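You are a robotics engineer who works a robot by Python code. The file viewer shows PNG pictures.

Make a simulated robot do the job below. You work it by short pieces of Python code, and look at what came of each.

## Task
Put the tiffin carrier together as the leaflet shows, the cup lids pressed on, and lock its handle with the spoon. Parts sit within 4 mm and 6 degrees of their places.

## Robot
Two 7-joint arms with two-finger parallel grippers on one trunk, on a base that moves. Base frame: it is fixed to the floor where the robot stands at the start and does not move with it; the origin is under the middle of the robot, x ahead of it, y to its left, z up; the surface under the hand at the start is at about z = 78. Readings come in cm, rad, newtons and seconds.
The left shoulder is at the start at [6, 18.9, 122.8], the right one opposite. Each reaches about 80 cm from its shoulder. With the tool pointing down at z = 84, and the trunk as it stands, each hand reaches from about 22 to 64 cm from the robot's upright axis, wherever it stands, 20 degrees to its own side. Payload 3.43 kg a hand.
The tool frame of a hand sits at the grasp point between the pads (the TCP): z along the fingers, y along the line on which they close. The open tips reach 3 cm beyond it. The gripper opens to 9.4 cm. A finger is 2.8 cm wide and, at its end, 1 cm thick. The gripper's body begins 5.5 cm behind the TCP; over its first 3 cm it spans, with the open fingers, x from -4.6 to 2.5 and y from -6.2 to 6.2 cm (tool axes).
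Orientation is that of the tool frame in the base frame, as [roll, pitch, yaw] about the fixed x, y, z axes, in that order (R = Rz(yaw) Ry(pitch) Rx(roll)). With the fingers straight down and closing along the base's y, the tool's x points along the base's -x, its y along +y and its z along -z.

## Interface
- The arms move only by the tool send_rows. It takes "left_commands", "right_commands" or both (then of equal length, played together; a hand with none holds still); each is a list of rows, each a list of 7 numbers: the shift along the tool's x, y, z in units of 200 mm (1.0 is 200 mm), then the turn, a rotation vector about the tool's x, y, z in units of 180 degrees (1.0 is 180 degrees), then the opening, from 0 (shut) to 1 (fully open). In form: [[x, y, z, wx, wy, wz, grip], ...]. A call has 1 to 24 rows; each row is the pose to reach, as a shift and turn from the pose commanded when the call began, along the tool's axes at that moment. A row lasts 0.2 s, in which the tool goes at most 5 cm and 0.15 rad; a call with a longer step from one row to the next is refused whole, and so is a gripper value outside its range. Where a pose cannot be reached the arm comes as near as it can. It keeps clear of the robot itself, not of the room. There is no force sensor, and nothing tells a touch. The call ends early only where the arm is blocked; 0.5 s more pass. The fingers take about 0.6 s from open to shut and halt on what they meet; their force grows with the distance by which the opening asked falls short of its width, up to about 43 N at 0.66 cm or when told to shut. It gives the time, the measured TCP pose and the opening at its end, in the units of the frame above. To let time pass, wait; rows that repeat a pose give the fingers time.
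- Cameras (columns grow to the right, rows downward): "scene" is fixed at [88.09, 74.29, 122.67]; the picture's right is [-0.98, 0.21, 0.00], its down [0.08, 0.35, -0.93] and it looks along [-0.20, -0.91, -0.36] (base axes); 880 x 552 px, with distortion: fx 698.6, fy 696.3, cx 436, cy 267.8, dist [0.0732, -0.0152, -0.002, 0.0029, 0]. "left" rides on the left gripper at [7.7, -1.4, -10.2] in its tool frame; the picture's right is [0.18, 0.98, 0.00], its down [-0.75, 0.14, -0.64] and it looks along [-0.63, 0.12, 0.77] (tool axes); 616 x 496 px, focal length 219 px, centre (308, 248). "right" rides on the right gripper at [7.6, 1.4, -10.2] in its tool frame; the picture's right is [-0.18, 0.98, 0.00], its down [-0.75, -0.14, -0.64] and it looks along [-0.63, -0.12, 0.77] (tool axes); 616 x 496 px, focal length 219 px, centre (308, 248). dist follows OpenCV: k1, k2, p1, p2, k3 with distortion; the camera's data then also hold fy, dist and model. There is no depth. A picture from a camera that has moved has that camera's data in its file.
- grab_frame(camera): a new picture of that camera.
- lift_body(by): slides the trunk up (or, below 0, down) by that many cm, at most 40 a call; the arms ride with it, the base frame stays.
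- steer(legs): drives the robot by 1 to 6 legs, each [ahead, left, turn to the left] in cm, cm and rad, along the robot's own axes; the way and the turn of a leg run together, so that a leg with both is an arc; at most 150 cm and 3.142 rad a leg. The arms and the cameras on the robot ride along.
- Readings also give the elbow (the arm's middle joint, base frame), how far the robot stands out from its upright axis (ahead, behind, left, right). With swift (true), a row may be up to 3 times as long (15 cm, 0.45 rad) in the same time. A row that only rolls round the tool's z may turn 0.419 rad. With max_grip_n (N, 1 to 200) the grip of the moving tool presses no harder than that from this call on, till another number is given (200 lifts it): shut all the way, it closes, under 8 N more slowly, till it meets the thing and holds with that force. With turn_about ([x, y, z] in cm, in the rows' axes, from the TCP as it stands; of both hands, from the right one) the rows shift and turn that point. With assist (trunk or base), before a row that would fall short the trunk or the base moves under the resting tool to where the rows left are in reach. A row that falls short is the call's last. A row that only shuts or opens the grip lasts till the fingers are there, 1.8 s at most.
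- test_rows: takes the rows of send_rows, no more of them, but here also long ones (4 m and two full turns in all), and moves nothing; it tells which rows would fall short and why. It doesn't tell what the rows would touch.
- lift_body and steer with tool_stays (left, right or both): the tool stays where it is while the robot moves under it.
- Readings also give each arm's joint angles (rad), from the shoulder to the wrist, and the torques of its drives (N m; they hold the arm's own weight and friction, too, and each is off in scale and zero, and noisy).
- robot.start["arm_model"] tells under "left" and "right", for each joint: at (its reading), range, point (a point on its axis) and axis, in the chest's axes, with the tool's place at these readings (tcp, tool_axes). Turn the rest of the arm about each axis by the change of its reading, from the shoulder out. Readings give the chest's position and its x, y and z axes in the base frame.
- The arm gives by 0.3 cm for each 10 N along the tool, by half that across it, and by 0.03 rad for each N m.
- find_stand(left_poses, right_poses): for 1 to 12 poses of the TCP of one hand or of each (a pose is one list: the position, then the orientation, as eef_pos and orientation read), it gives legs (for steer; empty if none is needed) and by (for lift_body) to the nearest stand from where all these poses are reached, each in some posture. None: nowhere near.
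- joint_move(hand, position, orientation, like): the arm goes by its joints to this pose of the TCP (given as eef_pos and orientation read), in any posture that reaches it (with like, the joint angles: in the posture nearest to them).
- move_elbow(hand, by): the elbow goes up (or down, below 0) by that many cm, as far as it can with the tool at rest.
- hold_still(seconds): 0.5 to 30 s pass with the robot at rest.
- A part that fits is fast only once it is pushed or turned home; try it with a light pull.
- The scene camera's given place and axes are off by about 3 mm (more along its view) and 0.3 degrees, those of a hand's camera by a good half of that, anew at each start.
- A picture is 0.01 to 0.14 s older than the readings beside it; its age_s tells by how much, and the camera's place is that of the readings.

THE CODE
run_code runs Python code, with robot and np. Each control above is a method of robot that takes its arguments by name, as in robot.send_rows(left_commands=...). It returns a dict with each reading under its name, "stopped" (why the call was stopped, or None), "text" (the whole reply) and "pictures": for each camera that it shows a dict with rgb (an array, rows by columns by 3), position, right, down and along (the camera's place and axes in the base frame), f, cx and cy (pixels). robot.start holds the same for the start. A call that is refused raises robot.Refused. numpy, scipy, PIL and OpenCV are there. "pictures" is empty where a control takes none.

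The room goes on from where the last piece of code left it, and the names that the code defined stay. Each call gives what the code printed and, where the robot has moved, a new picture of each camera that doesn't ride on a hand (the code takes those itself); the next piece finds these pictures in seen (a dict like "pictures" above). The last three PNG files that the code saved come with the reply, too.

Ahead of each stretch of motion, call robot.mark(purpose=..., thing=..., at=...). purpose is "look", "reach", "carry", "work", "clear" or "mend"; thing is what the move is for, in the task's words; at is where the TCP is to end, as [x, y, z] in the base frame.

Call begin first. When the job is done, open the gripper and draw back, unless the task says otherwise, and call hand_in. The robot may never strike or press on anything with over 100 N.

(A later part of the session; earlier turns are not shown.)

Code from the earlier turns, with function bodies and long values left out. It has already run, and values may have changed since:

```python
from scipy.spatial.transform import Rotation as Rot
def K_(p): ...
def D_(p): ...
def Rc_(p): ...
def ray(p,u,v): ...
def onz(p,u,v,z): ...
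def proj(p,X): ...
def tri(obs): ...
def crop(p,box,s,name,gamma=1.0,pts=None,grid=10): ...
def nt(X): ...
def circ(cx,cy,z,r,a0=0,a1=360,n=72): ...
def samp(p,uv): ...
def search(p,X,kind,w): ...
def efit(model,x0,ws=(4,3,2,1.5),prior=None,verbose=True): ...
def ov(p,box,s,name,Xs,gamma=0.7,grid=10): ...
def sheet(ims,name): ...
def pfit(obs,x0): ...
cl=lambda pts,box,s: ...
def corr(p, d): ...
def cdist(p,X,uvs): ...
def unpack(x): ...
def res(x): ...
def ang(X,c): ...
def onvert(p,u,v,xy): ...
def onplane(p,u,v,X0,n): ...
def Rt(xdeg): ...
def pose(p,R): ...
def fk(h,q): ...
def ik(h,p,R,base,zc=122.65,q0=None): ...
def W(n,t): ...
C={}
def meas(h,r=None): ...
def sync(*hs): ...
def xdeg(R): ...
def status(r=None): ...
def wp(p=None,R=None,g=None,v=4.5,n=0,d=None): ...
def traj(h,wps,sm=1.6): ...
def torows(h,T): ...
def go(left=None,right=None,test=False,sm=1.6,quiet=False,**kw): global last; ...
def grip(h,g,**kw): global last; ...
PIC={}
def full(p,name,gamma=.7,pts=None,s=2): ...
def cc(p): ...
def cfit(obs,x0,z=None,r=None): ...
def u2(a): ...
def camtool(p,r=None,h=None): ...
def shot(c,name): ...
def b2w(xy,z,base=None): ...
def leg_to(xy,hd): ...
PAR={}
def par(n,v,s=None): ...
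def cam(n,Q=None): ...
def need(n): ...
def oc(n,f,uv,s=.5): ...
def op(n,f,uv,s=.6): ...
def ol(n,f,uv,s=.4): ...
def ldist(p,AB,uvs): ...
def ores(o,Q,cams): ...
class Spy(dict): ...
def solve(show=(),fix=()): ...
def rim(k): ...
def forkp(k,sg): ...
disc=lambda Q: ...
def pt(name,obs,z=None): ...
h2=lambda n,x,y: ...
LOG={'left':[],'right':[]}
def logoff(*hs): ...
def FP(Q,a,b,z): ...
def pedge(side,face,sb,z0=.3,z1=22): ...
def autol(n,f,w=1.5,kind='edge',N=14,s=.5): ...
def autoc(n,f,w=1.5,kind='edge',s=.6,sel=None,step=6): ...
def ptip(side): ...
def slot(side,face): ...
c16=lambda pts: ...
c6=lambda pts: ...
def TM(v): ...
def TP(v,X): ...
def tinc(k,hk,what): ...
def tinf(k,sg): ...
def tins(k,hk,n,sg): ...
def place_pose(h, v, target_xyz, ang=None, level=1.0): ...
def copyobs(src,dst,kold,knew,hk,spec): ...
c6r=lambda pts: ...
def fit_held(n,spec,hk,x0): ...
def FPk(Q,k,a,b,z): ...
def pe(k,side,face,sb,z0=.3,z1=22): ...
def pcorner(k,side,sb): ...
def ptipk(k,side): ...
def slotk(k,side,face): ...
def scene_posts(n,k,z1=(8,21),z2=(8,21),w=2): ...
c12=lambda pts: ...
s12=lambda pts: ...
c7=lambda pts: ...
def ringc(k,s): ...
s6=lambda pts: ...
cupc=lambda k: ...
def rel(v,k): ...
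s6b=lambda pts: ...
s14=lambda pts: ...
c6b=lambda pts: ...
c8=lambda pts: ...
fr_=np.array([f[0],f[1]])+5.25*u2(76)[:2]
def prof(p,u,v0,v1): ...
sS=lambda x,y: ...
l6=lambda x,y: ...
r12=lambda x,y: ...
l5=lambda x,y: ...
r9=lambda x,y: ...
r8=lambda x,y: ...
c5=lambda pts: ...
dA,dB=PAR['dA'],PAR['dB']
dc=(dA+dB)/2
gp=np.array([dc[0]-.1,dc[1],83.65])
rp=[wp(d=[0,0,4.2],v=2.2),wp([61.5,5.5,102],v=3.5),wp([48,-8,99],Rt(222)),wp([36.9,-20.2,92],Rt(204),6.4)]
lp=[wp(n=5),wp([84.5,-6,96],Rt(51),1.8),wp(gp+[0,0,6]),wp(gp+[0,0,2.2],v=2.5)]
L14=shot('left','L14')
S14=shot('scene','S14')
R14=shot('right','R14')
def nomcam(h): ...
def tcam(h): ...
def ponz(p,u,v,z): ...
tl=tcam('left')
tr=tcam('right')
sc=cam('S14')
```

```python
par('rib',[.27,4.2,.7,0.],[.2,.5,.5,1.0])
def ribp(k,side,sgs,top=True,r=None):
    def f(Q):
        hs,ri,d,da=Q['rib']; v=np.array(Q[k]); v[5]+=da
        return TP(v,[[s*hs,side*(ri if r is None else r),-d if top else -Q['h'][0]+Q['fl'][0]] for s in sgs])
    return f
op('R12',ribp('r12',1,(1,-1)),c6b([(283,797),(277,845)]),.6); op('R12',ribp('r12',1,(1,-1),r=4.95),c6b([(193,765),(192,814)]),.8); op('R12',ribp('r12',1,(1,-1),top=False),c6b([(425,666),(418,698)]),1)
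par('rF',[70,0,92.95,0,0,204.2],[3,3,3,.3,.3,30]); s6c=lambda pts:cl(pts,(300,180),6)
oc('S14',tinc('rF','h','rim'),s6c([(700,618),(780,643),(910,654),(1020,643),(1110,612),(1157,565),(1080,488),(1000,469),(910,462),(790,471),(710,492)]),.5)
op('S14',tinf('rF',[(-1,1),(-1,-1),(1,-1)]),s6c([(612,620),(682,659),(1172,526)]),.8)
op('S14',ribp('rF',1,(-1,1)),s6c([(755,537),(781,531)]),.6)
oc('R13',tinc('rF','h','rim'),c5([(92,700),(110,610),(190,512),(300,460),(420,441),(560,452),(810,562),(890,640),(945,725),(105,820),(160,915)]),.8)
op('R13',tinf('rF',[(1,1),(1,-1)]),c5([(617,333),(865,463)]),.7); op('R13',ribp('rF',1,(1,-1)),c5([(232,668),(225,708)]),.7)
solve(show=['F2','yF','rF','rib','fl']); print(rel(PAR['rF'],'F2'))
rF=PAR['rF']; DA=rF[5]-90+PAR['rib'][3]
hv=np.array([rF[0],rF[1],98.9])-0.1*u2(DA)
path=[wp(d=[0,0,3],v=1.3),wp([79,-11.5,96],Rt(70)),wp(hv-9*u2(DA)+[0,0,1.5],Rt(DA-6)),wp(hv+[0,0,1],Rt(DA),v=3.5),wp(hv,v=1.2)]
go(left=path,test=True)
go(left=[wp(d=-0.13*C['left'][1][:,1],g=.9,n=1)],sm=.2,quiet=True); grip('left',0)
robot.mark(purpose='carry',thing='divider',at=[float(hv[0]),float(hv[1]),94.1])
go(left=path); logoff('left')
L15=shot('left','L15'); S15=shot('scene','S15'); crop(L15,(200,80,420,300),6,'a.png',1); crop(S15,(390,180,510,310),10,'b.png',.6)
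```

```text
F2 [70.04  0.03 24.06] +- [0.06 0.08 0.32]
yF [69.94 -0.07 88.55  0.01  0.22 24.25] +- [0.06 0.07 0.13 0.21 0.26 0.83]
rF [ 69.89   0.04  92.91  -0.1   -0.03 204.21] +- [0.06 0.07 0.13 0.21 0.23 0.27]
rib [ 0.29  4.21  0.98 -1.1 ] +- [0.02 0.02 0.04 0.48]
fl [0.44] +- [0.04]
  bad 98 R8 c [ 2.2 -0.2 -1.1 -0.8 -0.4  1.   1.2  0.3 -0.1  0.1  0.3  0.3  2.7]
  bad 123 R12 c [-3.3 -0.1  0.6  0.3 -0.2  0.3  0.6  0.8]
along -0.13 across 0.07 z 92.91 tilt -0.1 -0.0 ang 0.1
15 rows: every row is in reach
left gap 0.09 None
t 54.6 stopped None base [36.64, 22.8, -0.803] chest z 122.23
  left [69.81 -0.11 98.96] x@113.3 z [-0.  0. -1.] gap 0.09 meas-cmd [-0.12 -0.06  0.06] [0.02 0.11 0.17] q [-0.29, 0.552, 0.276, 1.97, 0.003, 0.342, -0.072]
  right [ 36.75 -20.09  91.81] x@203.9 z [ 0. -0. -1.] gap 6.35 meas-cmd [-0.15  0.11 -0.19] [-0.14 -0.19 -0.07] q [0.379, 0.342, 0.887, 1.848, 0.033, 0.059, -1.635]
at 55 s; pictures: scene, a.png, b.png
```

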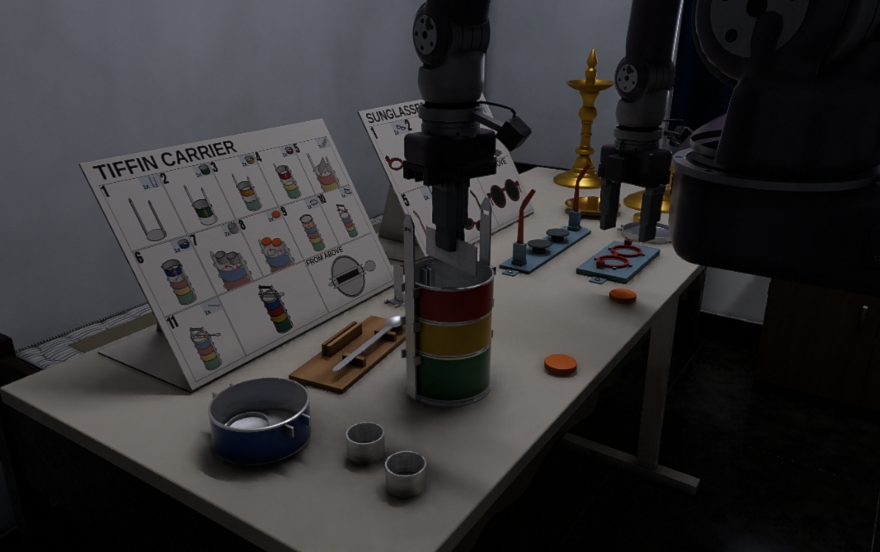

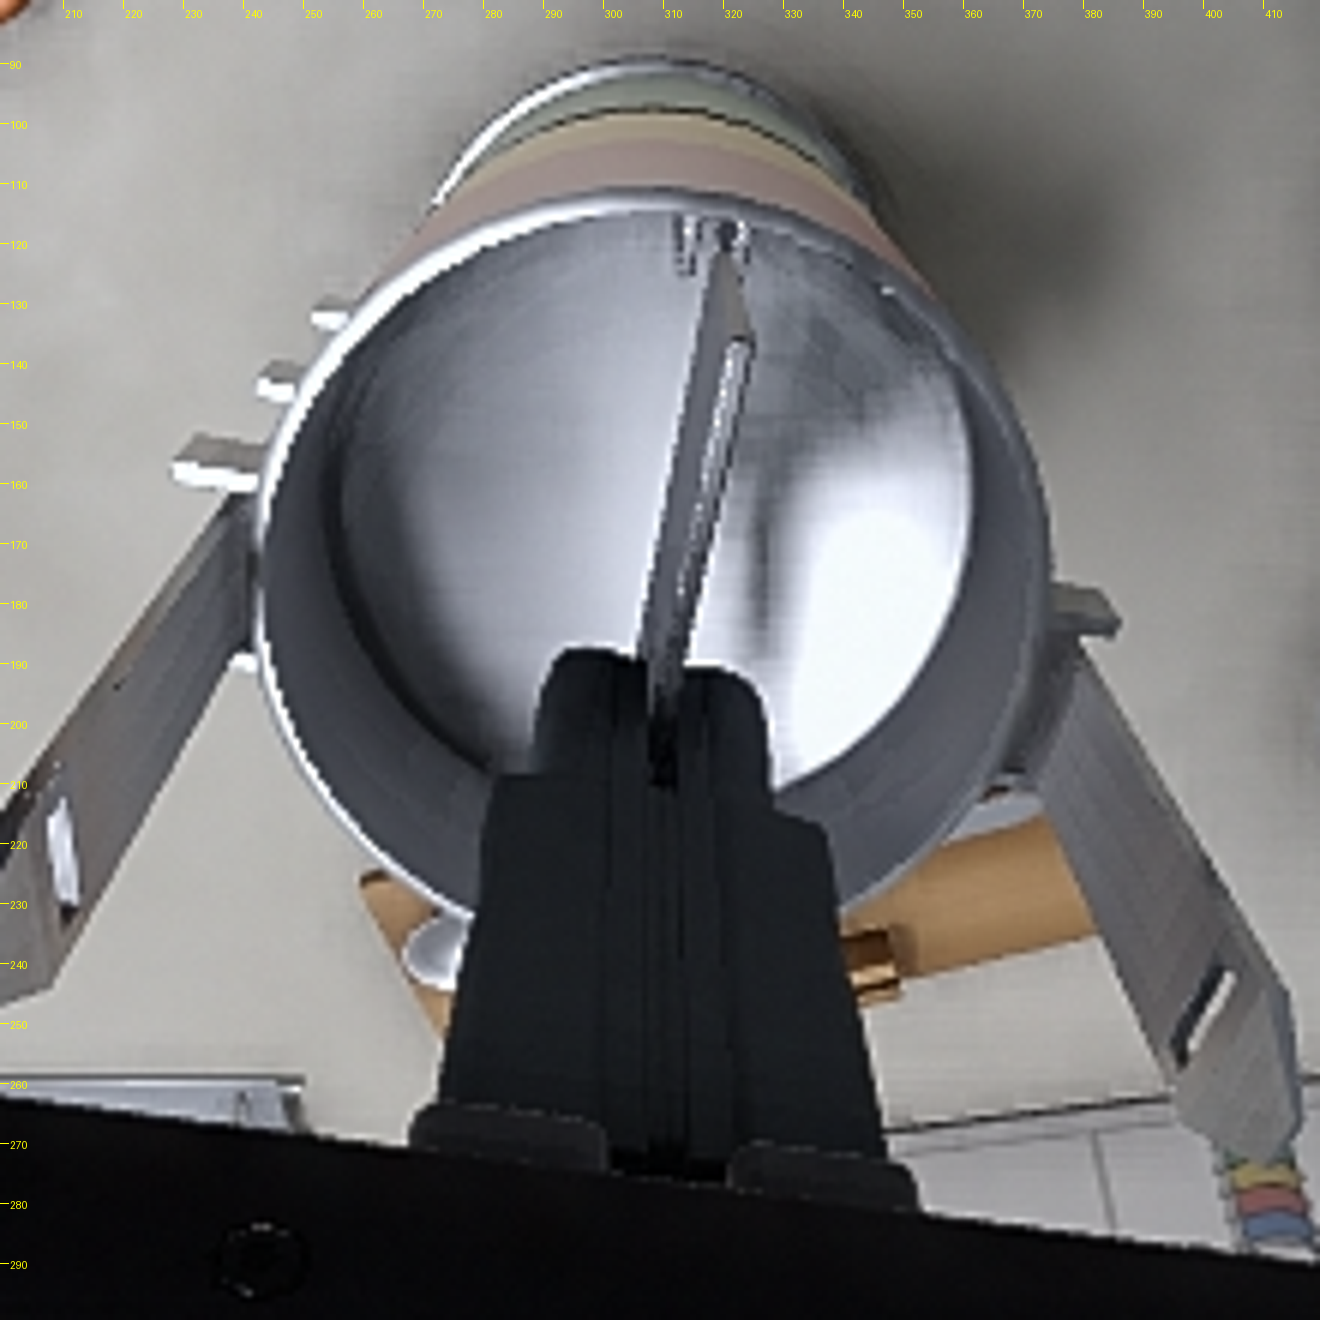

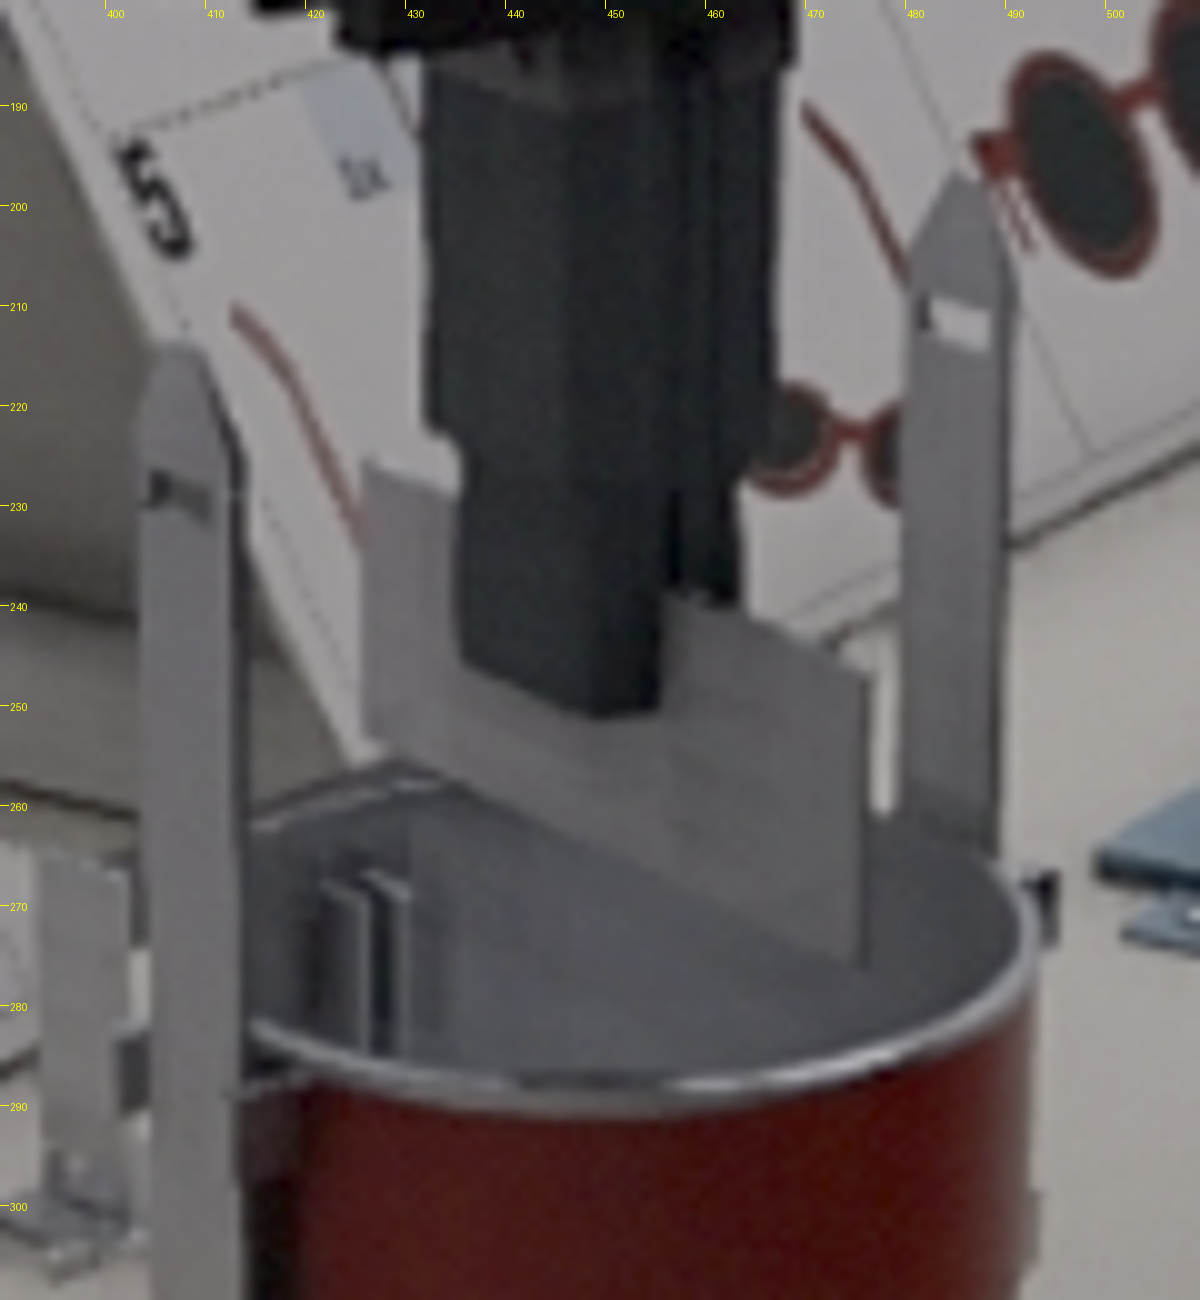

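```python
crop(L15,(300,105,340,150),26,'a.png',1.1,grid=2,pts=proj(cam('L15'),np.vstack([ribp('rF',-1,(1,-1))(PAR),ribp('rF',-1,(1,-1),r=4.95)(PAR),ribp('rF',-1,(1,-1),top=False)(PAR)])))
crop(S15,(416,220,484,290),18,'b.png',.55,grid=2)
crop(L15,(185,150,430,285),6,'c.png',1)
```

```text
at 55 s; pictures: a.png, b.png, c.png
```

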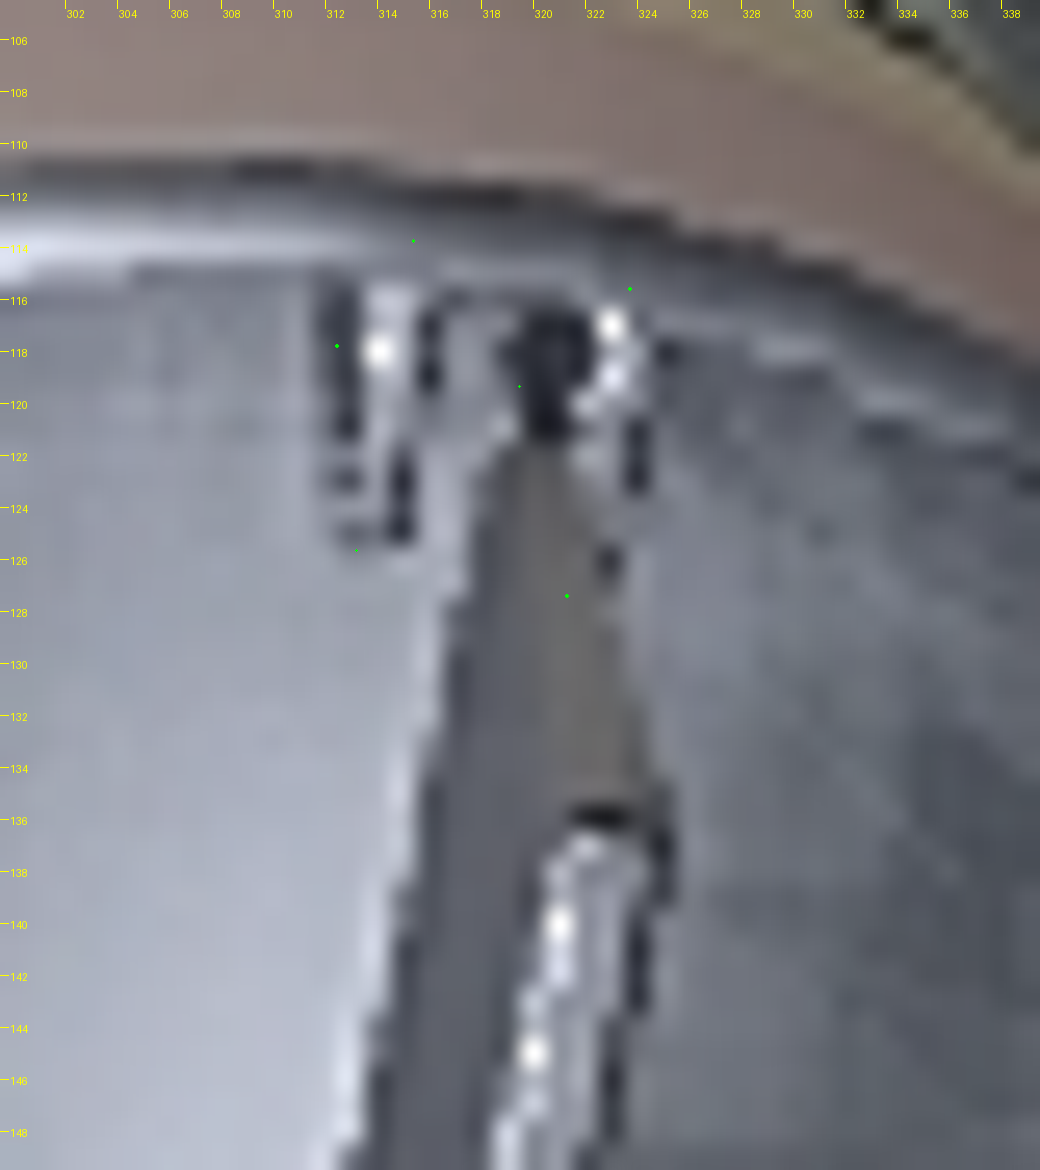

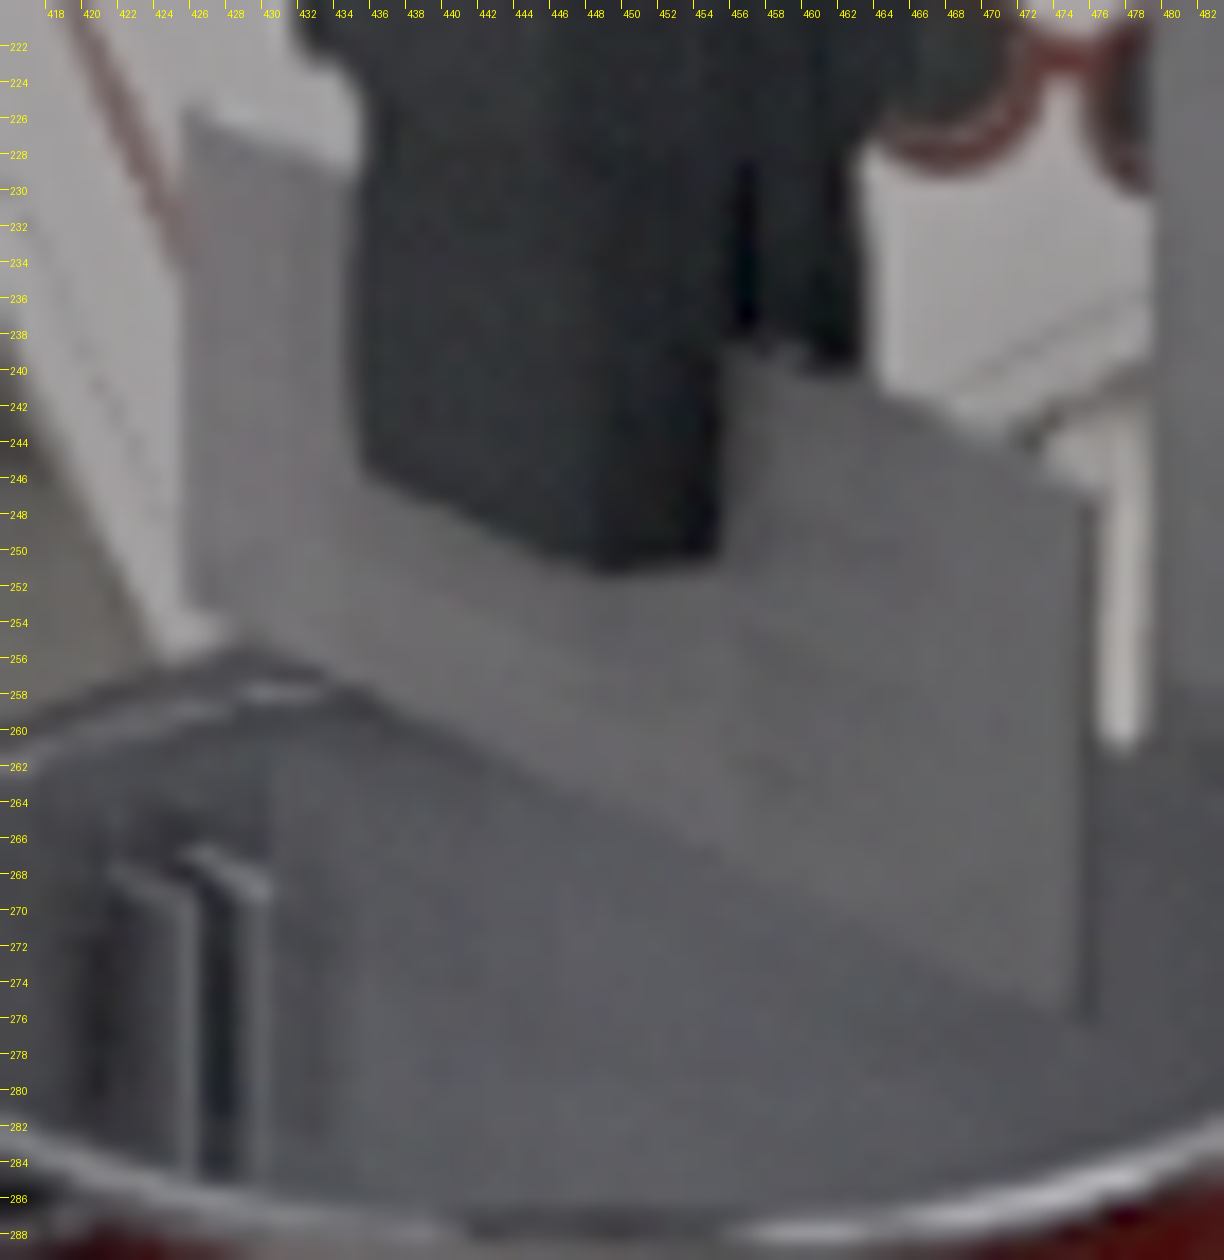

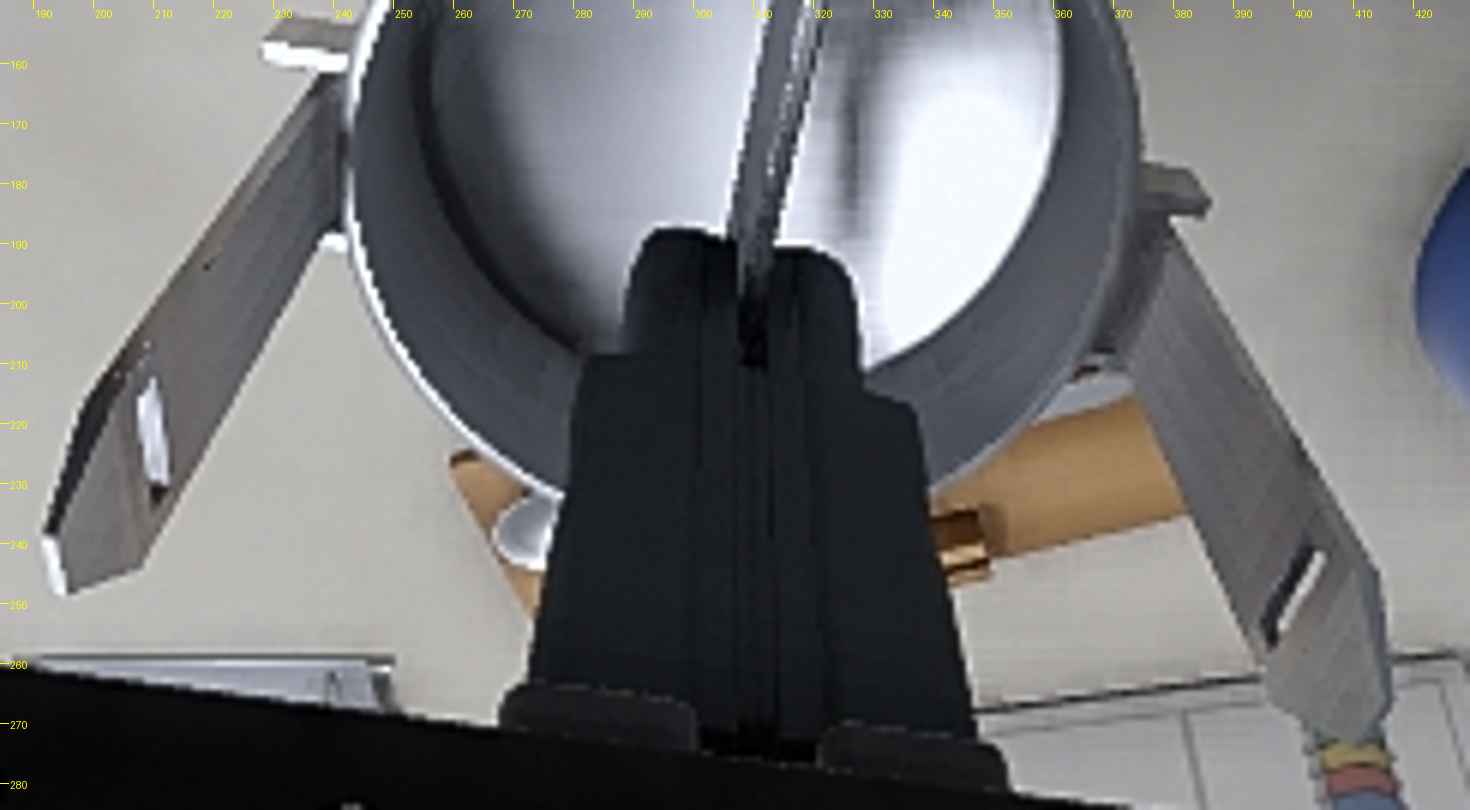

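```python
par('div',[4.75,3.5],[.1,.15]); par('d15',[69.9,0,97.2,0,0,113.3])
def dv(k,pts): return lambda Q:TP(Q[k],[[a*Q['div'][0],b*.1,-c*Q['div'][1]] for a,b,c in pts])
# divider local: x towards the robot (113 deg), y towards post 2 (203 deg)
op('L15',dv('d15',[(1,0,0),(1,0,1)]),[(322.8,136.5),(320.2,121.8)],.5)
ol('L15',dv('d15',[(1,-1,0),(0,-1,0)]),[(324.3,139),(322.7,147),(314.7,182.8)],.5); ol('L15',dv('d15',[(1,1,1),(-.3,1,1)]),[(317.6,126),(313.5,146),(306.7,182.8)],.5)
op('S15',dv('d15',[(-1,-1,0),(1,0,0),(1,0,1),(-1,-1,1)]),[(425.6,225.9),(476.0,247.2),(475.8,276.5),(425.6,253.2)],.4)
op('L15',ribp('rF',-1,(1,)),[(313.6,125.3)],.5)
def ribl(k,side,s): return lambda Q:np.vstack([ribp(k,side,(s,))(Q),ribp(k,side,(s,),r=4.95)(Q)])
ol('L15',ribl('rF',-1,1),[(314.3,117)],.4); ol('L15',ribl('rF',-1,-1),[(323.1,117),(322.7,120)],.4)
op('S15',ribp('rF',1,(-1,1)),[(425.8,269.7),(430,269)],.4);op('S15',ribp('rF',1,(-1,1),r=4.95),[(421.7,267.8),(425.8,266.6)],.5)
c6d=lambda pts:cl(pts,(200,80),6)
oc('L15',tinc('rF','h','rim'),c6d([(650,199),(520,226),(400,295),(310,395),(265,500),(260,620),(300,760),(380,858),(460,916),(780,220),(900,290),(990,395),(1042,520),(1035,660),(985,775),(880,882)]),.6)
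c6e=lambda pts:cl(pts,(185,150),6)
op('L15',tinf('rF',[(1,-1),(-1,-1)]),c6e([(263,50),(1208,205)]),.7)
op('L15',ptipk('F2',-1),c6e([(55,565)]),.8); op('L15',ptipk('F2',1),c6e([(1368,735)]),1.2)
ol('L15',pe('F2',-1,0,-1),c6e([(310,262),(150,550)]),.6);ol('L15',pe('F2',-1,1,1),c6e([(300,103),(100,385)]),.6);ol('L15',pe('F2',1,0,-1),c6e([(1140,400),(1260,660)]),.6);ol('L15',pe('F2',1,1,1),c6e([(1190,255),(1375,565)]),.6)
solve(show=['dleft','nL15','F2','post','rF','rib','div','d15'])
def slot_vs_div(k):
    rF=PAR['rF']; DA=rF[5]-90+PAR['rib'][3]; ex,ey=u2(DA),u2(DA+90)
    for s,side in((1,-1),(-1,1)):
        b=dv(k,[(s,0,1)])(PAR)[0]; c=ribp('rF',side,(0,),r=4.75)(PAR)[0]; print('end',s,'along %.2f across %.2f above %.2f'%((b-c)@ex,(b-c)@ey,b[2]-c[2]))
    return DA
DA=slot_vs_div('d15'); print(DA)
```

```text
dleft [ 0.16  0.24  0.1  -0.03 -0.04 -0.04] +- [0.06 0.1  0.1  0.07 0.08 0.08]
nL15 [-0.06 -0.02  0.03  0.02  0.05 -0.04] +- [0.06 0.05 0.06 0.09 0.1  0.1 ]
F2 [70.03  0.05 24.32] +- [0.05 0.06 0.17]
post [ 5.48  0.24  0.86 23.22 22.13  0.44 21.44  0.6   0.27] +- [0.02 0.02 0.01 0.05 0.06 0.03 0.05 0.02 0.02]
rF [ 69.89   0.05  92.92  -0.22  -0.01 204.42] +- [0.05 0.06 0.13 0.2  0.22 0.23]
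rib [ 0.3   4.23  1.03 -0.1 ] +- [0.01 0.02 0.03 0.27]
div [4.83 3.51] +- [0.05 0.05]
d15 [ 69.78  -0.03  97.32   0.18   0.02 113.06] +- [0.06 0.09 0.14 0.36 0.33 0.43]
  bad 98 R8 c [ 2.2 -0.3 -1.1 -0.8 -0.4  1.   1.2  0.3 -0.1  0.1  0.3  0.3  2.6]
  bad 123 R12 c [-3.3 -0.1  0.7  0.4 -0.2  0.3  0.6  0.7]
end 1 along 0.06 across 0.02 above 1.95
end -1 along -0.10 across 0.23 above 1.89
114.31996730857179
at 55 s; pictures: none, as the robot has not moved
```

```python
rF=PAR['rF']
p1,Rd=place_pose('left',PAR['d15'],[rF[0],rF[1],PAR['d15'][2]-1.55],DA,level=.3); print(p1-C['left'][0])
go(left=[wp(p1,Rd,v=.8)],sm=1); logoff('left')
L16=shot('left','L16'); S16=shot('scene','S16'); crop(L16,(300,105,340,150),26,'a.png',1.1,grid=2); crop(S16,(416,230,484,295),18,'b.png',.55,grid=2)
```

```text
[ 0.11  0.09 -1.55]
t 55.5 stopped None base [36.64, 22.8, -0.803] chest z 122.23
  left [69.9   0.04 97.46] x@114.0 z [ 0.01  0.   -1.  ] gap 0.09 meas-cmd [-0.14 -0.    0.11] [ 0.26 -0.31 -0.34] q [-0.29, 0.588, 0.293, 1.953, -0.021, 0.305, -0.035]
  right [ 36.74 -20.07  91.81] x@203.9 z [ 0. -0. -1.] gap 6.35 meas-cmd [-0.16  0.13 -0.19] [-0.14 -0.19 -0.07] q [0.379, 0.342, 0.887, 1.848, 0.033, 0.059, -1.635]
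at 56 s; pictures: scene, a.png, b.png
```

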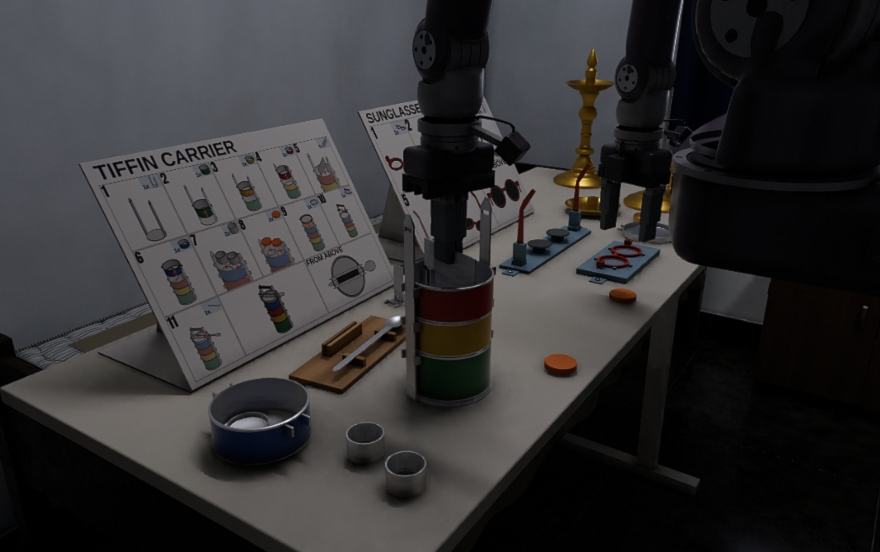

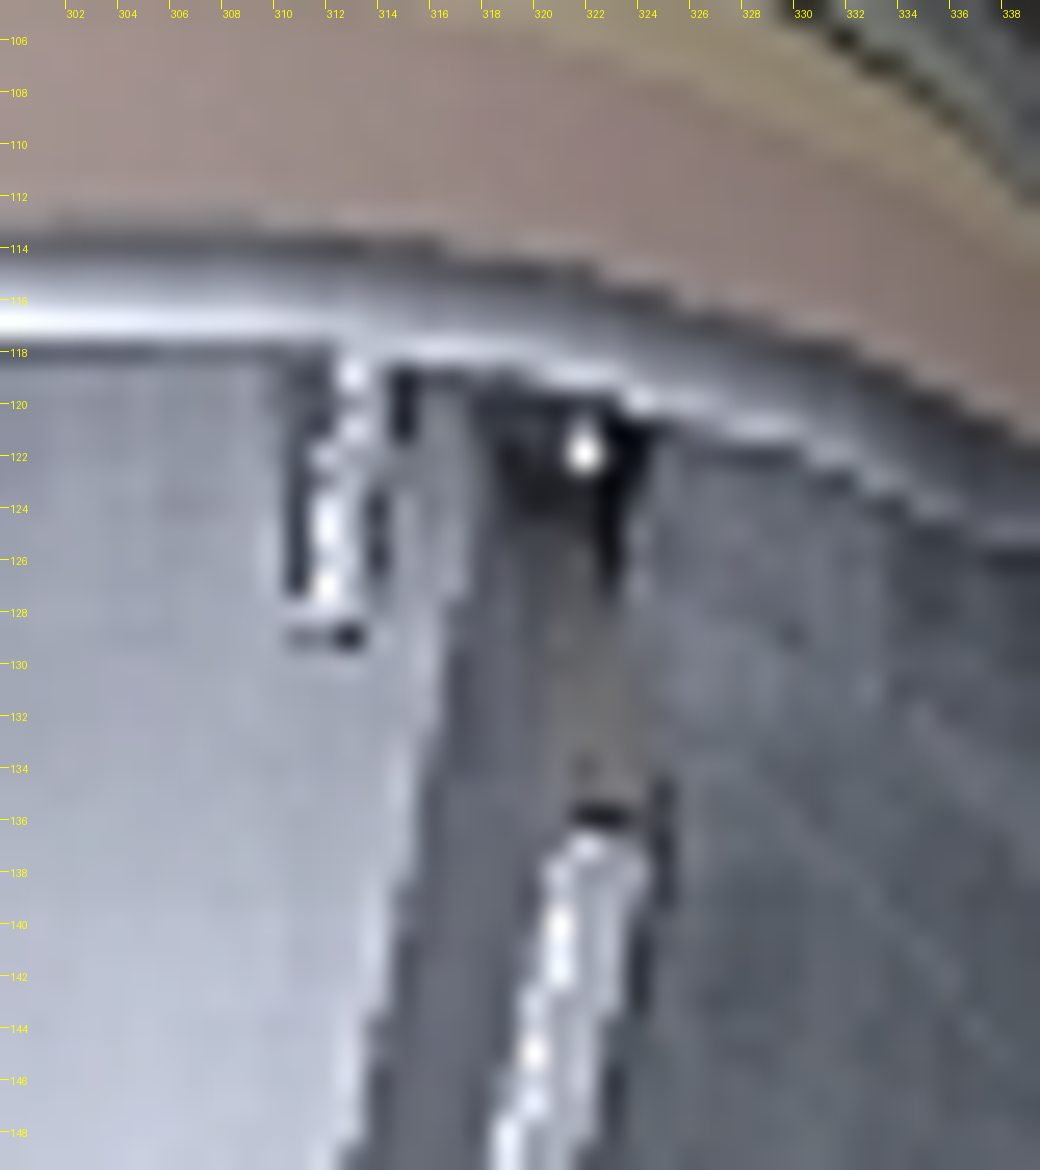

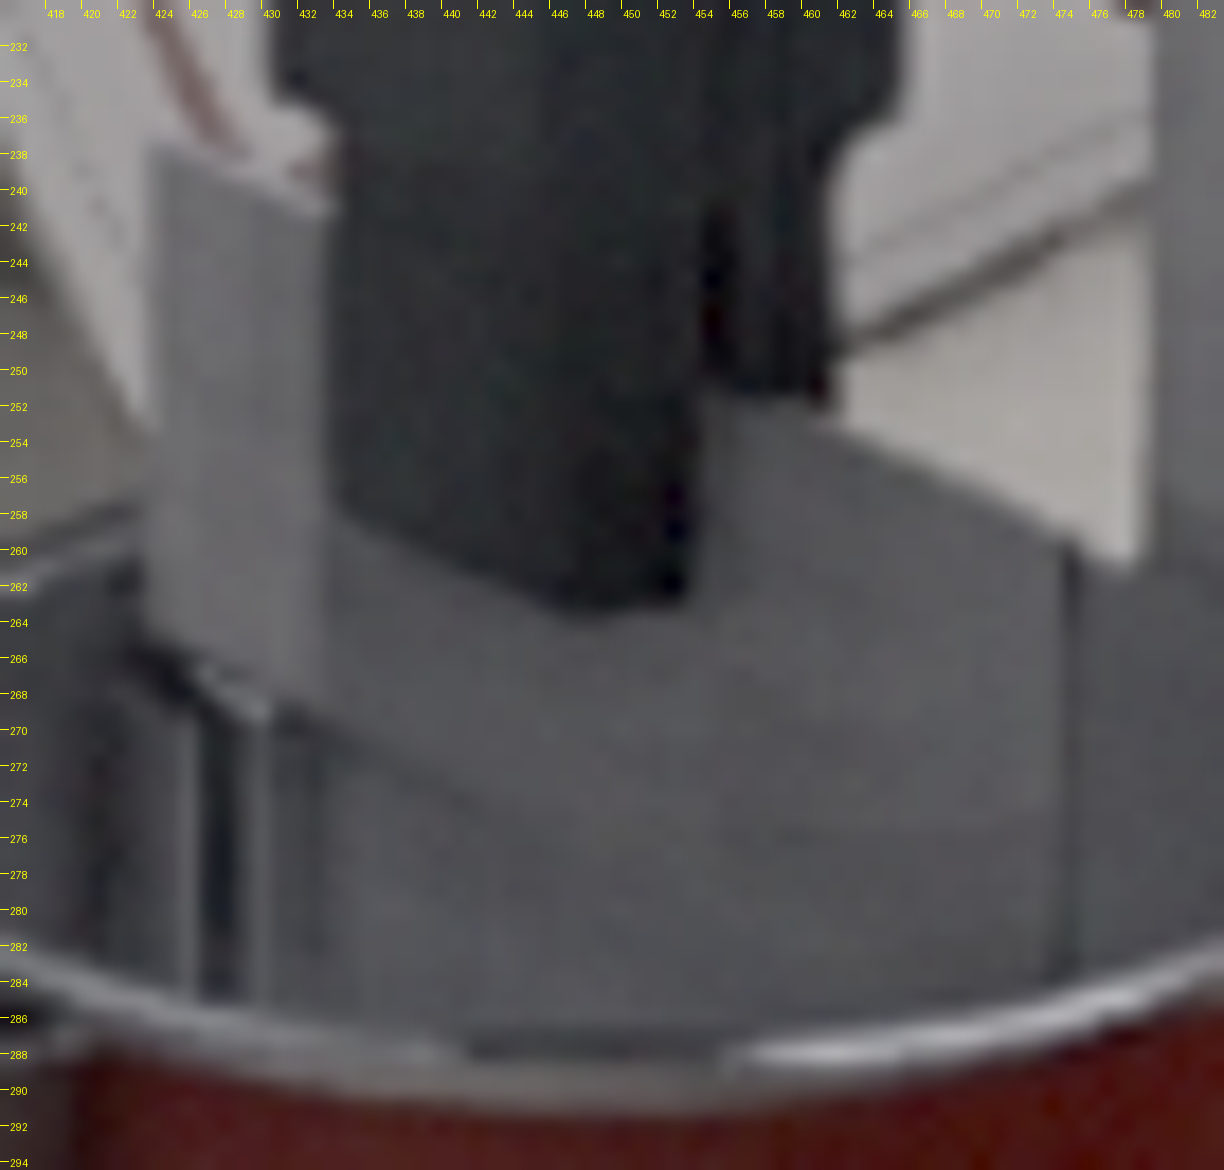

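```python
Rz=lambda a:Rot.from_euler('z',a,degrees=True).as_matrix()
go(left=[wp(C['left'][0]+0.10*u2(204)+[0,0,-.1],Rz(.8)@C['left'][1],n=1.5),wp(d=[0,0,-1.0],v=.5)],sm=.6); logoff('left')
L17=shot('left','L17'); S17=shot('scene','S17'); i1=crop(L17,(300,105,340,150),18,'a.png',1.1,grid=2); i2=crop(S17,(416,235,484,295),13,'a.png',.55,grid=2); sheet([i1,i2],'a.png')
```

```text
t 56.7 stopped None base [36.64, 22.8, -0.803] chest z 122.23
  left [69.88  0.08 96.24] x@114.9 z [ 0.  0. -1.] gap 0.09 meas-cmd [-0.06  0.08 -0.01] [ 0.16 -0.23 -0.28] q [-0.288, 0.618, 0.309, 1.939, -0.012, 0.274, -0.03]
  right [ 36.74 -20.08  91.81] x@203.9 z [ 0. -0. -1.] gap 6.35 meas-cmd [-0.16  0.12 -0.19] [-0.14 -0.19 -0.07] q [0.379, 0.342, 0.887, 1.848, 0.033, 0.059, -1.635]
at 57 s; pictures: scene, a.png
```

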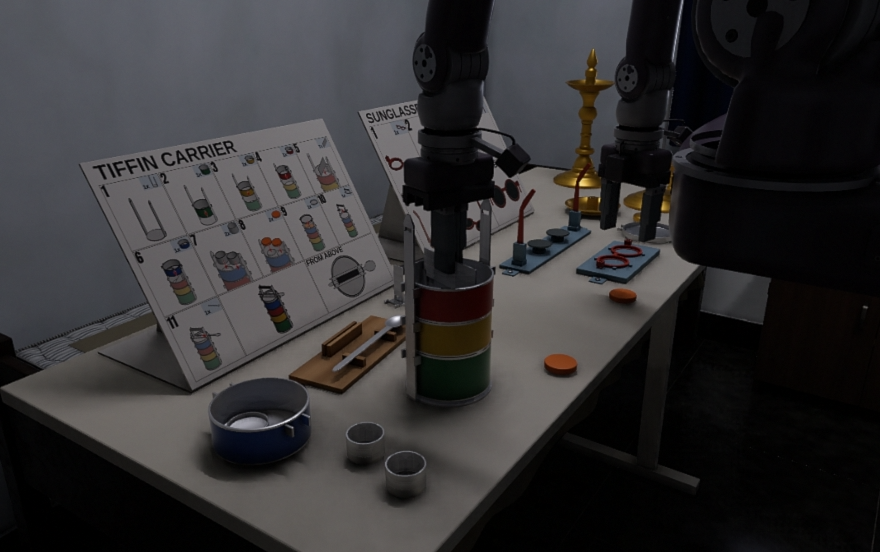

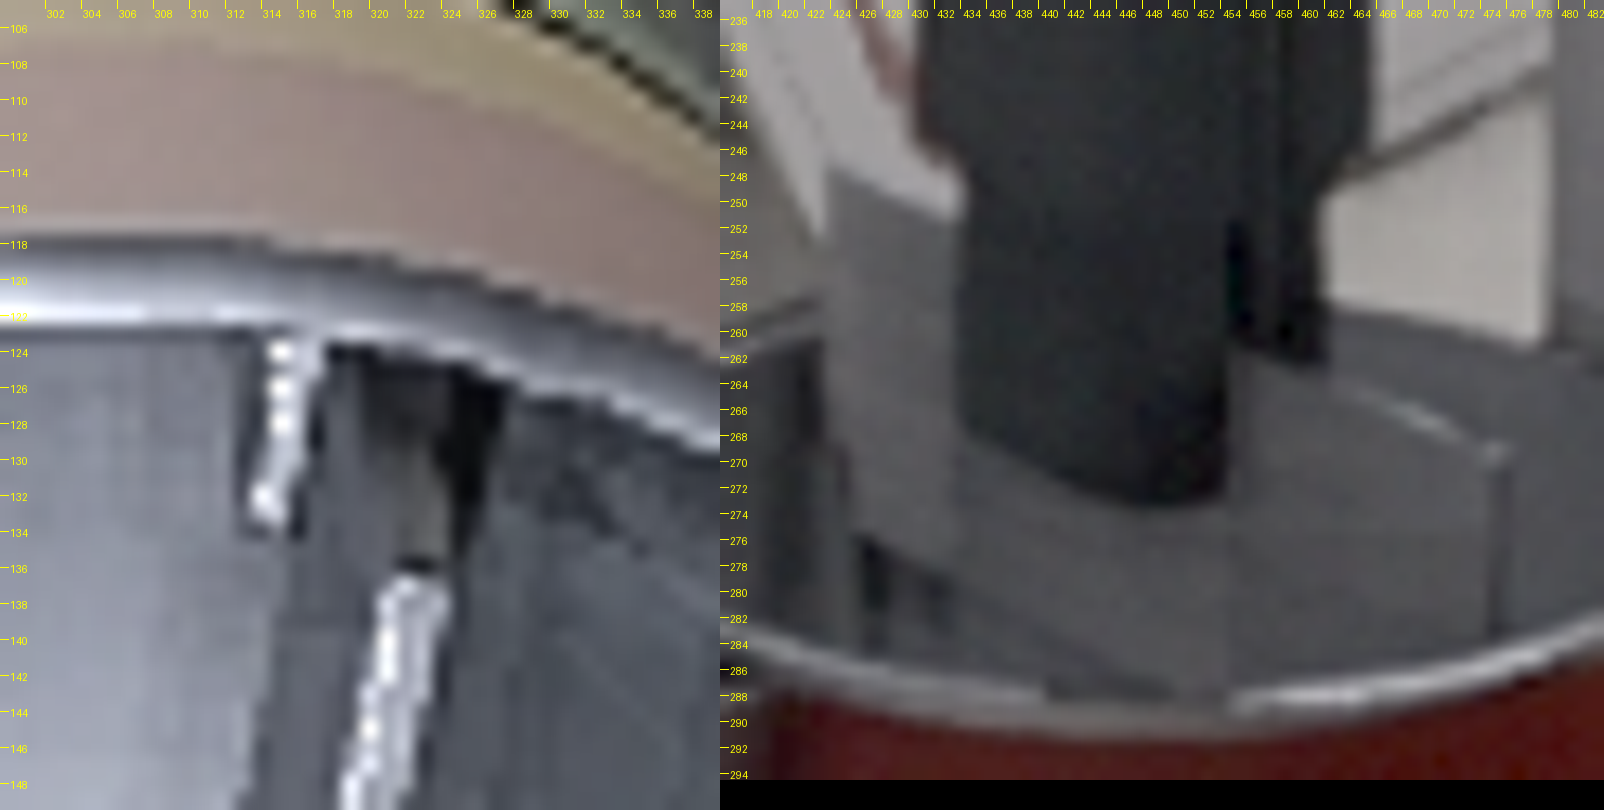

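```python
go(left=[wp(d=[0,0,-2.2],v=.7)],sm=.8); logoff('left')
S18=shot('scene','S18'); L18=shot('left','L18')
i1=crop(L18,(270,105,370,205),8,'a.png',1.1); i2=crop(S18,(395,190,505,295),8,'a.png',.55); sheet([i1,i2],'a.png')
```

```text
t 57.8 stopped None base [36.64, 22.8, -0.803] chest z 122.23
  left [70.11  0.03 94.05] x@114.9 z [ 0.01  0.   -1.  ] gap 0.09 meas-cmd [ 0.17  0.03 -0.  ] [ 0.06 -0.28 -0.28] q [-0.284, 0.674, 0.33, 1.906, -0.014, 0.227, -0.031]
  right [ 36.74 -20.08  91.81] x@203.9 z [ 0. -0. -1.] gap 6.35 meas-cmd [-0.16  0.12 -0.19] [-0.14 -0.19 -0.07] q [0.379, 0.342, 0.887, 1.848, 0.033, 0.059, -1.635]
at 58 s; pictures: scene, a.png
```

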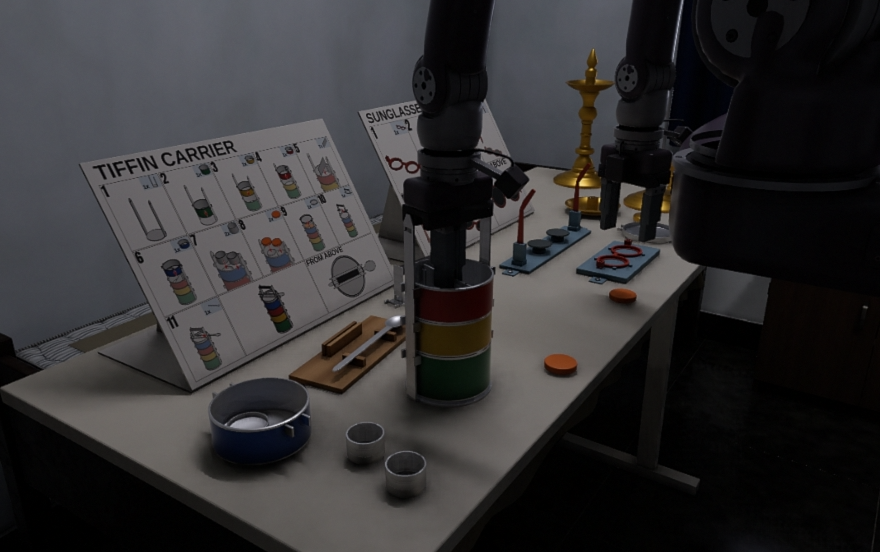

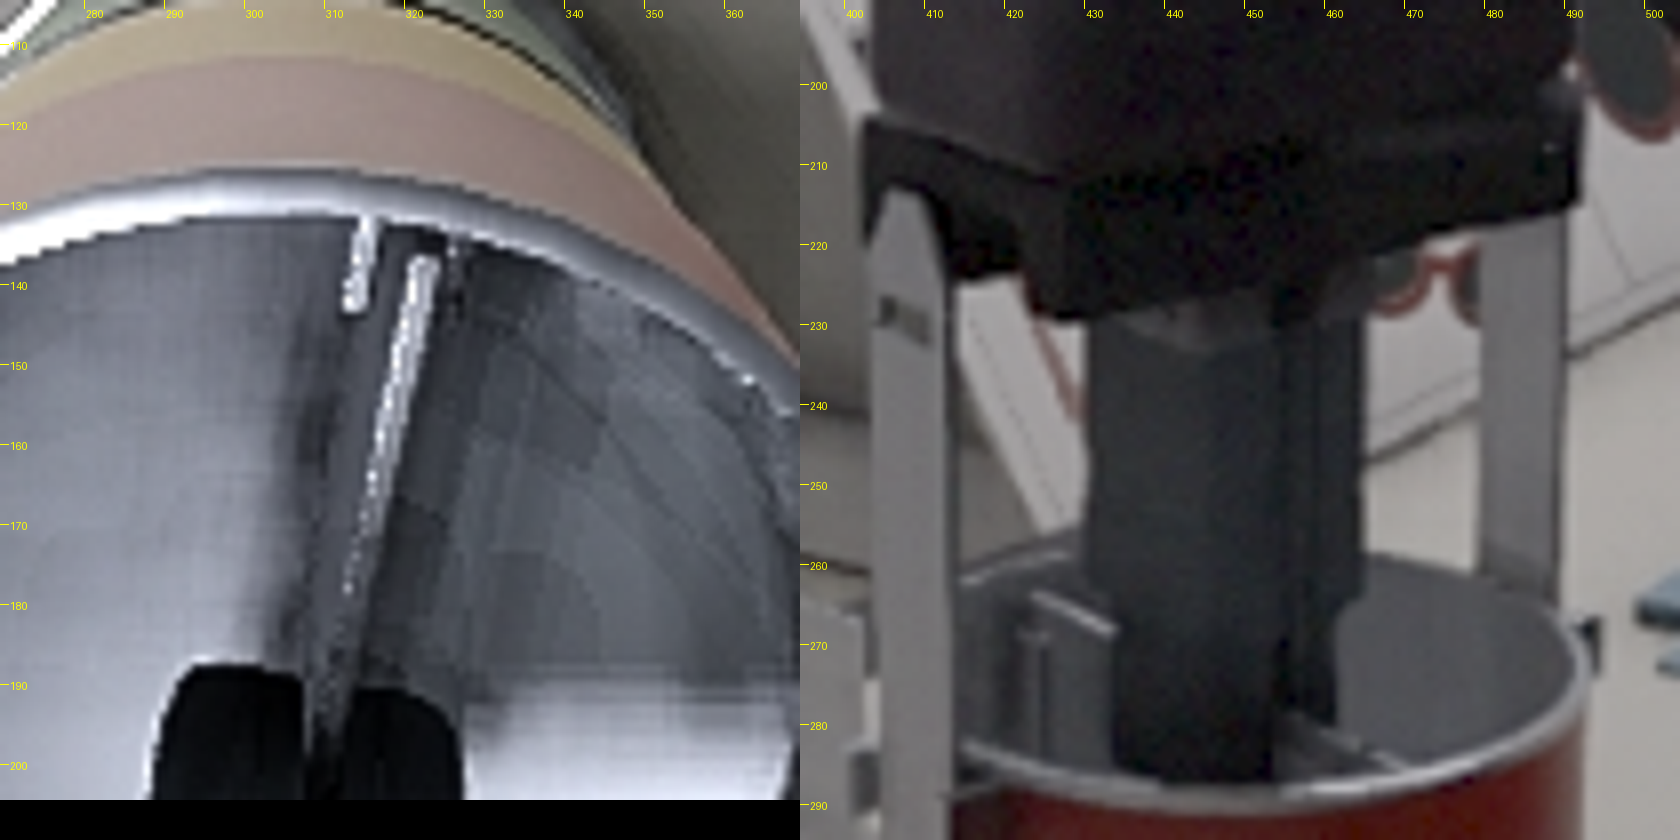

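```python
robot.mark(purpose='clear',thing='divider',at=[70,0,105])
grip('left',1.1)
b=PAR['blue']; gp=np.array([b[0],b[1],82.3])+5.05*u2(b[2]-90)
path=[wp(d=[0,0,3],v=1.5),wp(d=[0,0,9.5]),wp([84,6,104],Rt(125),2.6),wp(gp+[0,0,9],Rt(b[2])),wp(gp+[0,0,3],v=3),wp(gp,v=1.8)]
go(left=path,test=True)
robot.mark(purpose='reach',thing='blue tin',at=gp.tolist())
go(left=path); logoff('left')
S19=shot('scene','S19'); L19=shot('left','L19'); crop(L19,(100,90,380,320),5,'a.png',1); crop(S19,(390,185,505,410),6,'b.png',.55)
```

```text
left gap 1.12 None
17 rows: every row is in reach
t 62.8 stopped None base [36.64, 22.8, -0.803] chest z 121.99
  left [96.48 10.39 82.48] x@133.5 z [-0. -0. -1.] gap 2.55 meas-cmd [0.32 0.16 0.18] [-0.1   0.19  0.24] q [0.354, 1.265, 0.194, 1.194, 0.003, 0.49, -0.363]
  right [ 36.86 -19.87  91.86] x@203.9 z [ 0. -0. -1.] gap 6.35 meas-cmd [-0.04  0.33 -0.14] [-0.14 -0.19 -0.07] q [0.379, 0.342, 0.89, 1.848, 0.035, 0.056, -1.639]
at 63 s; pictures: scene, a.png, b.png
```

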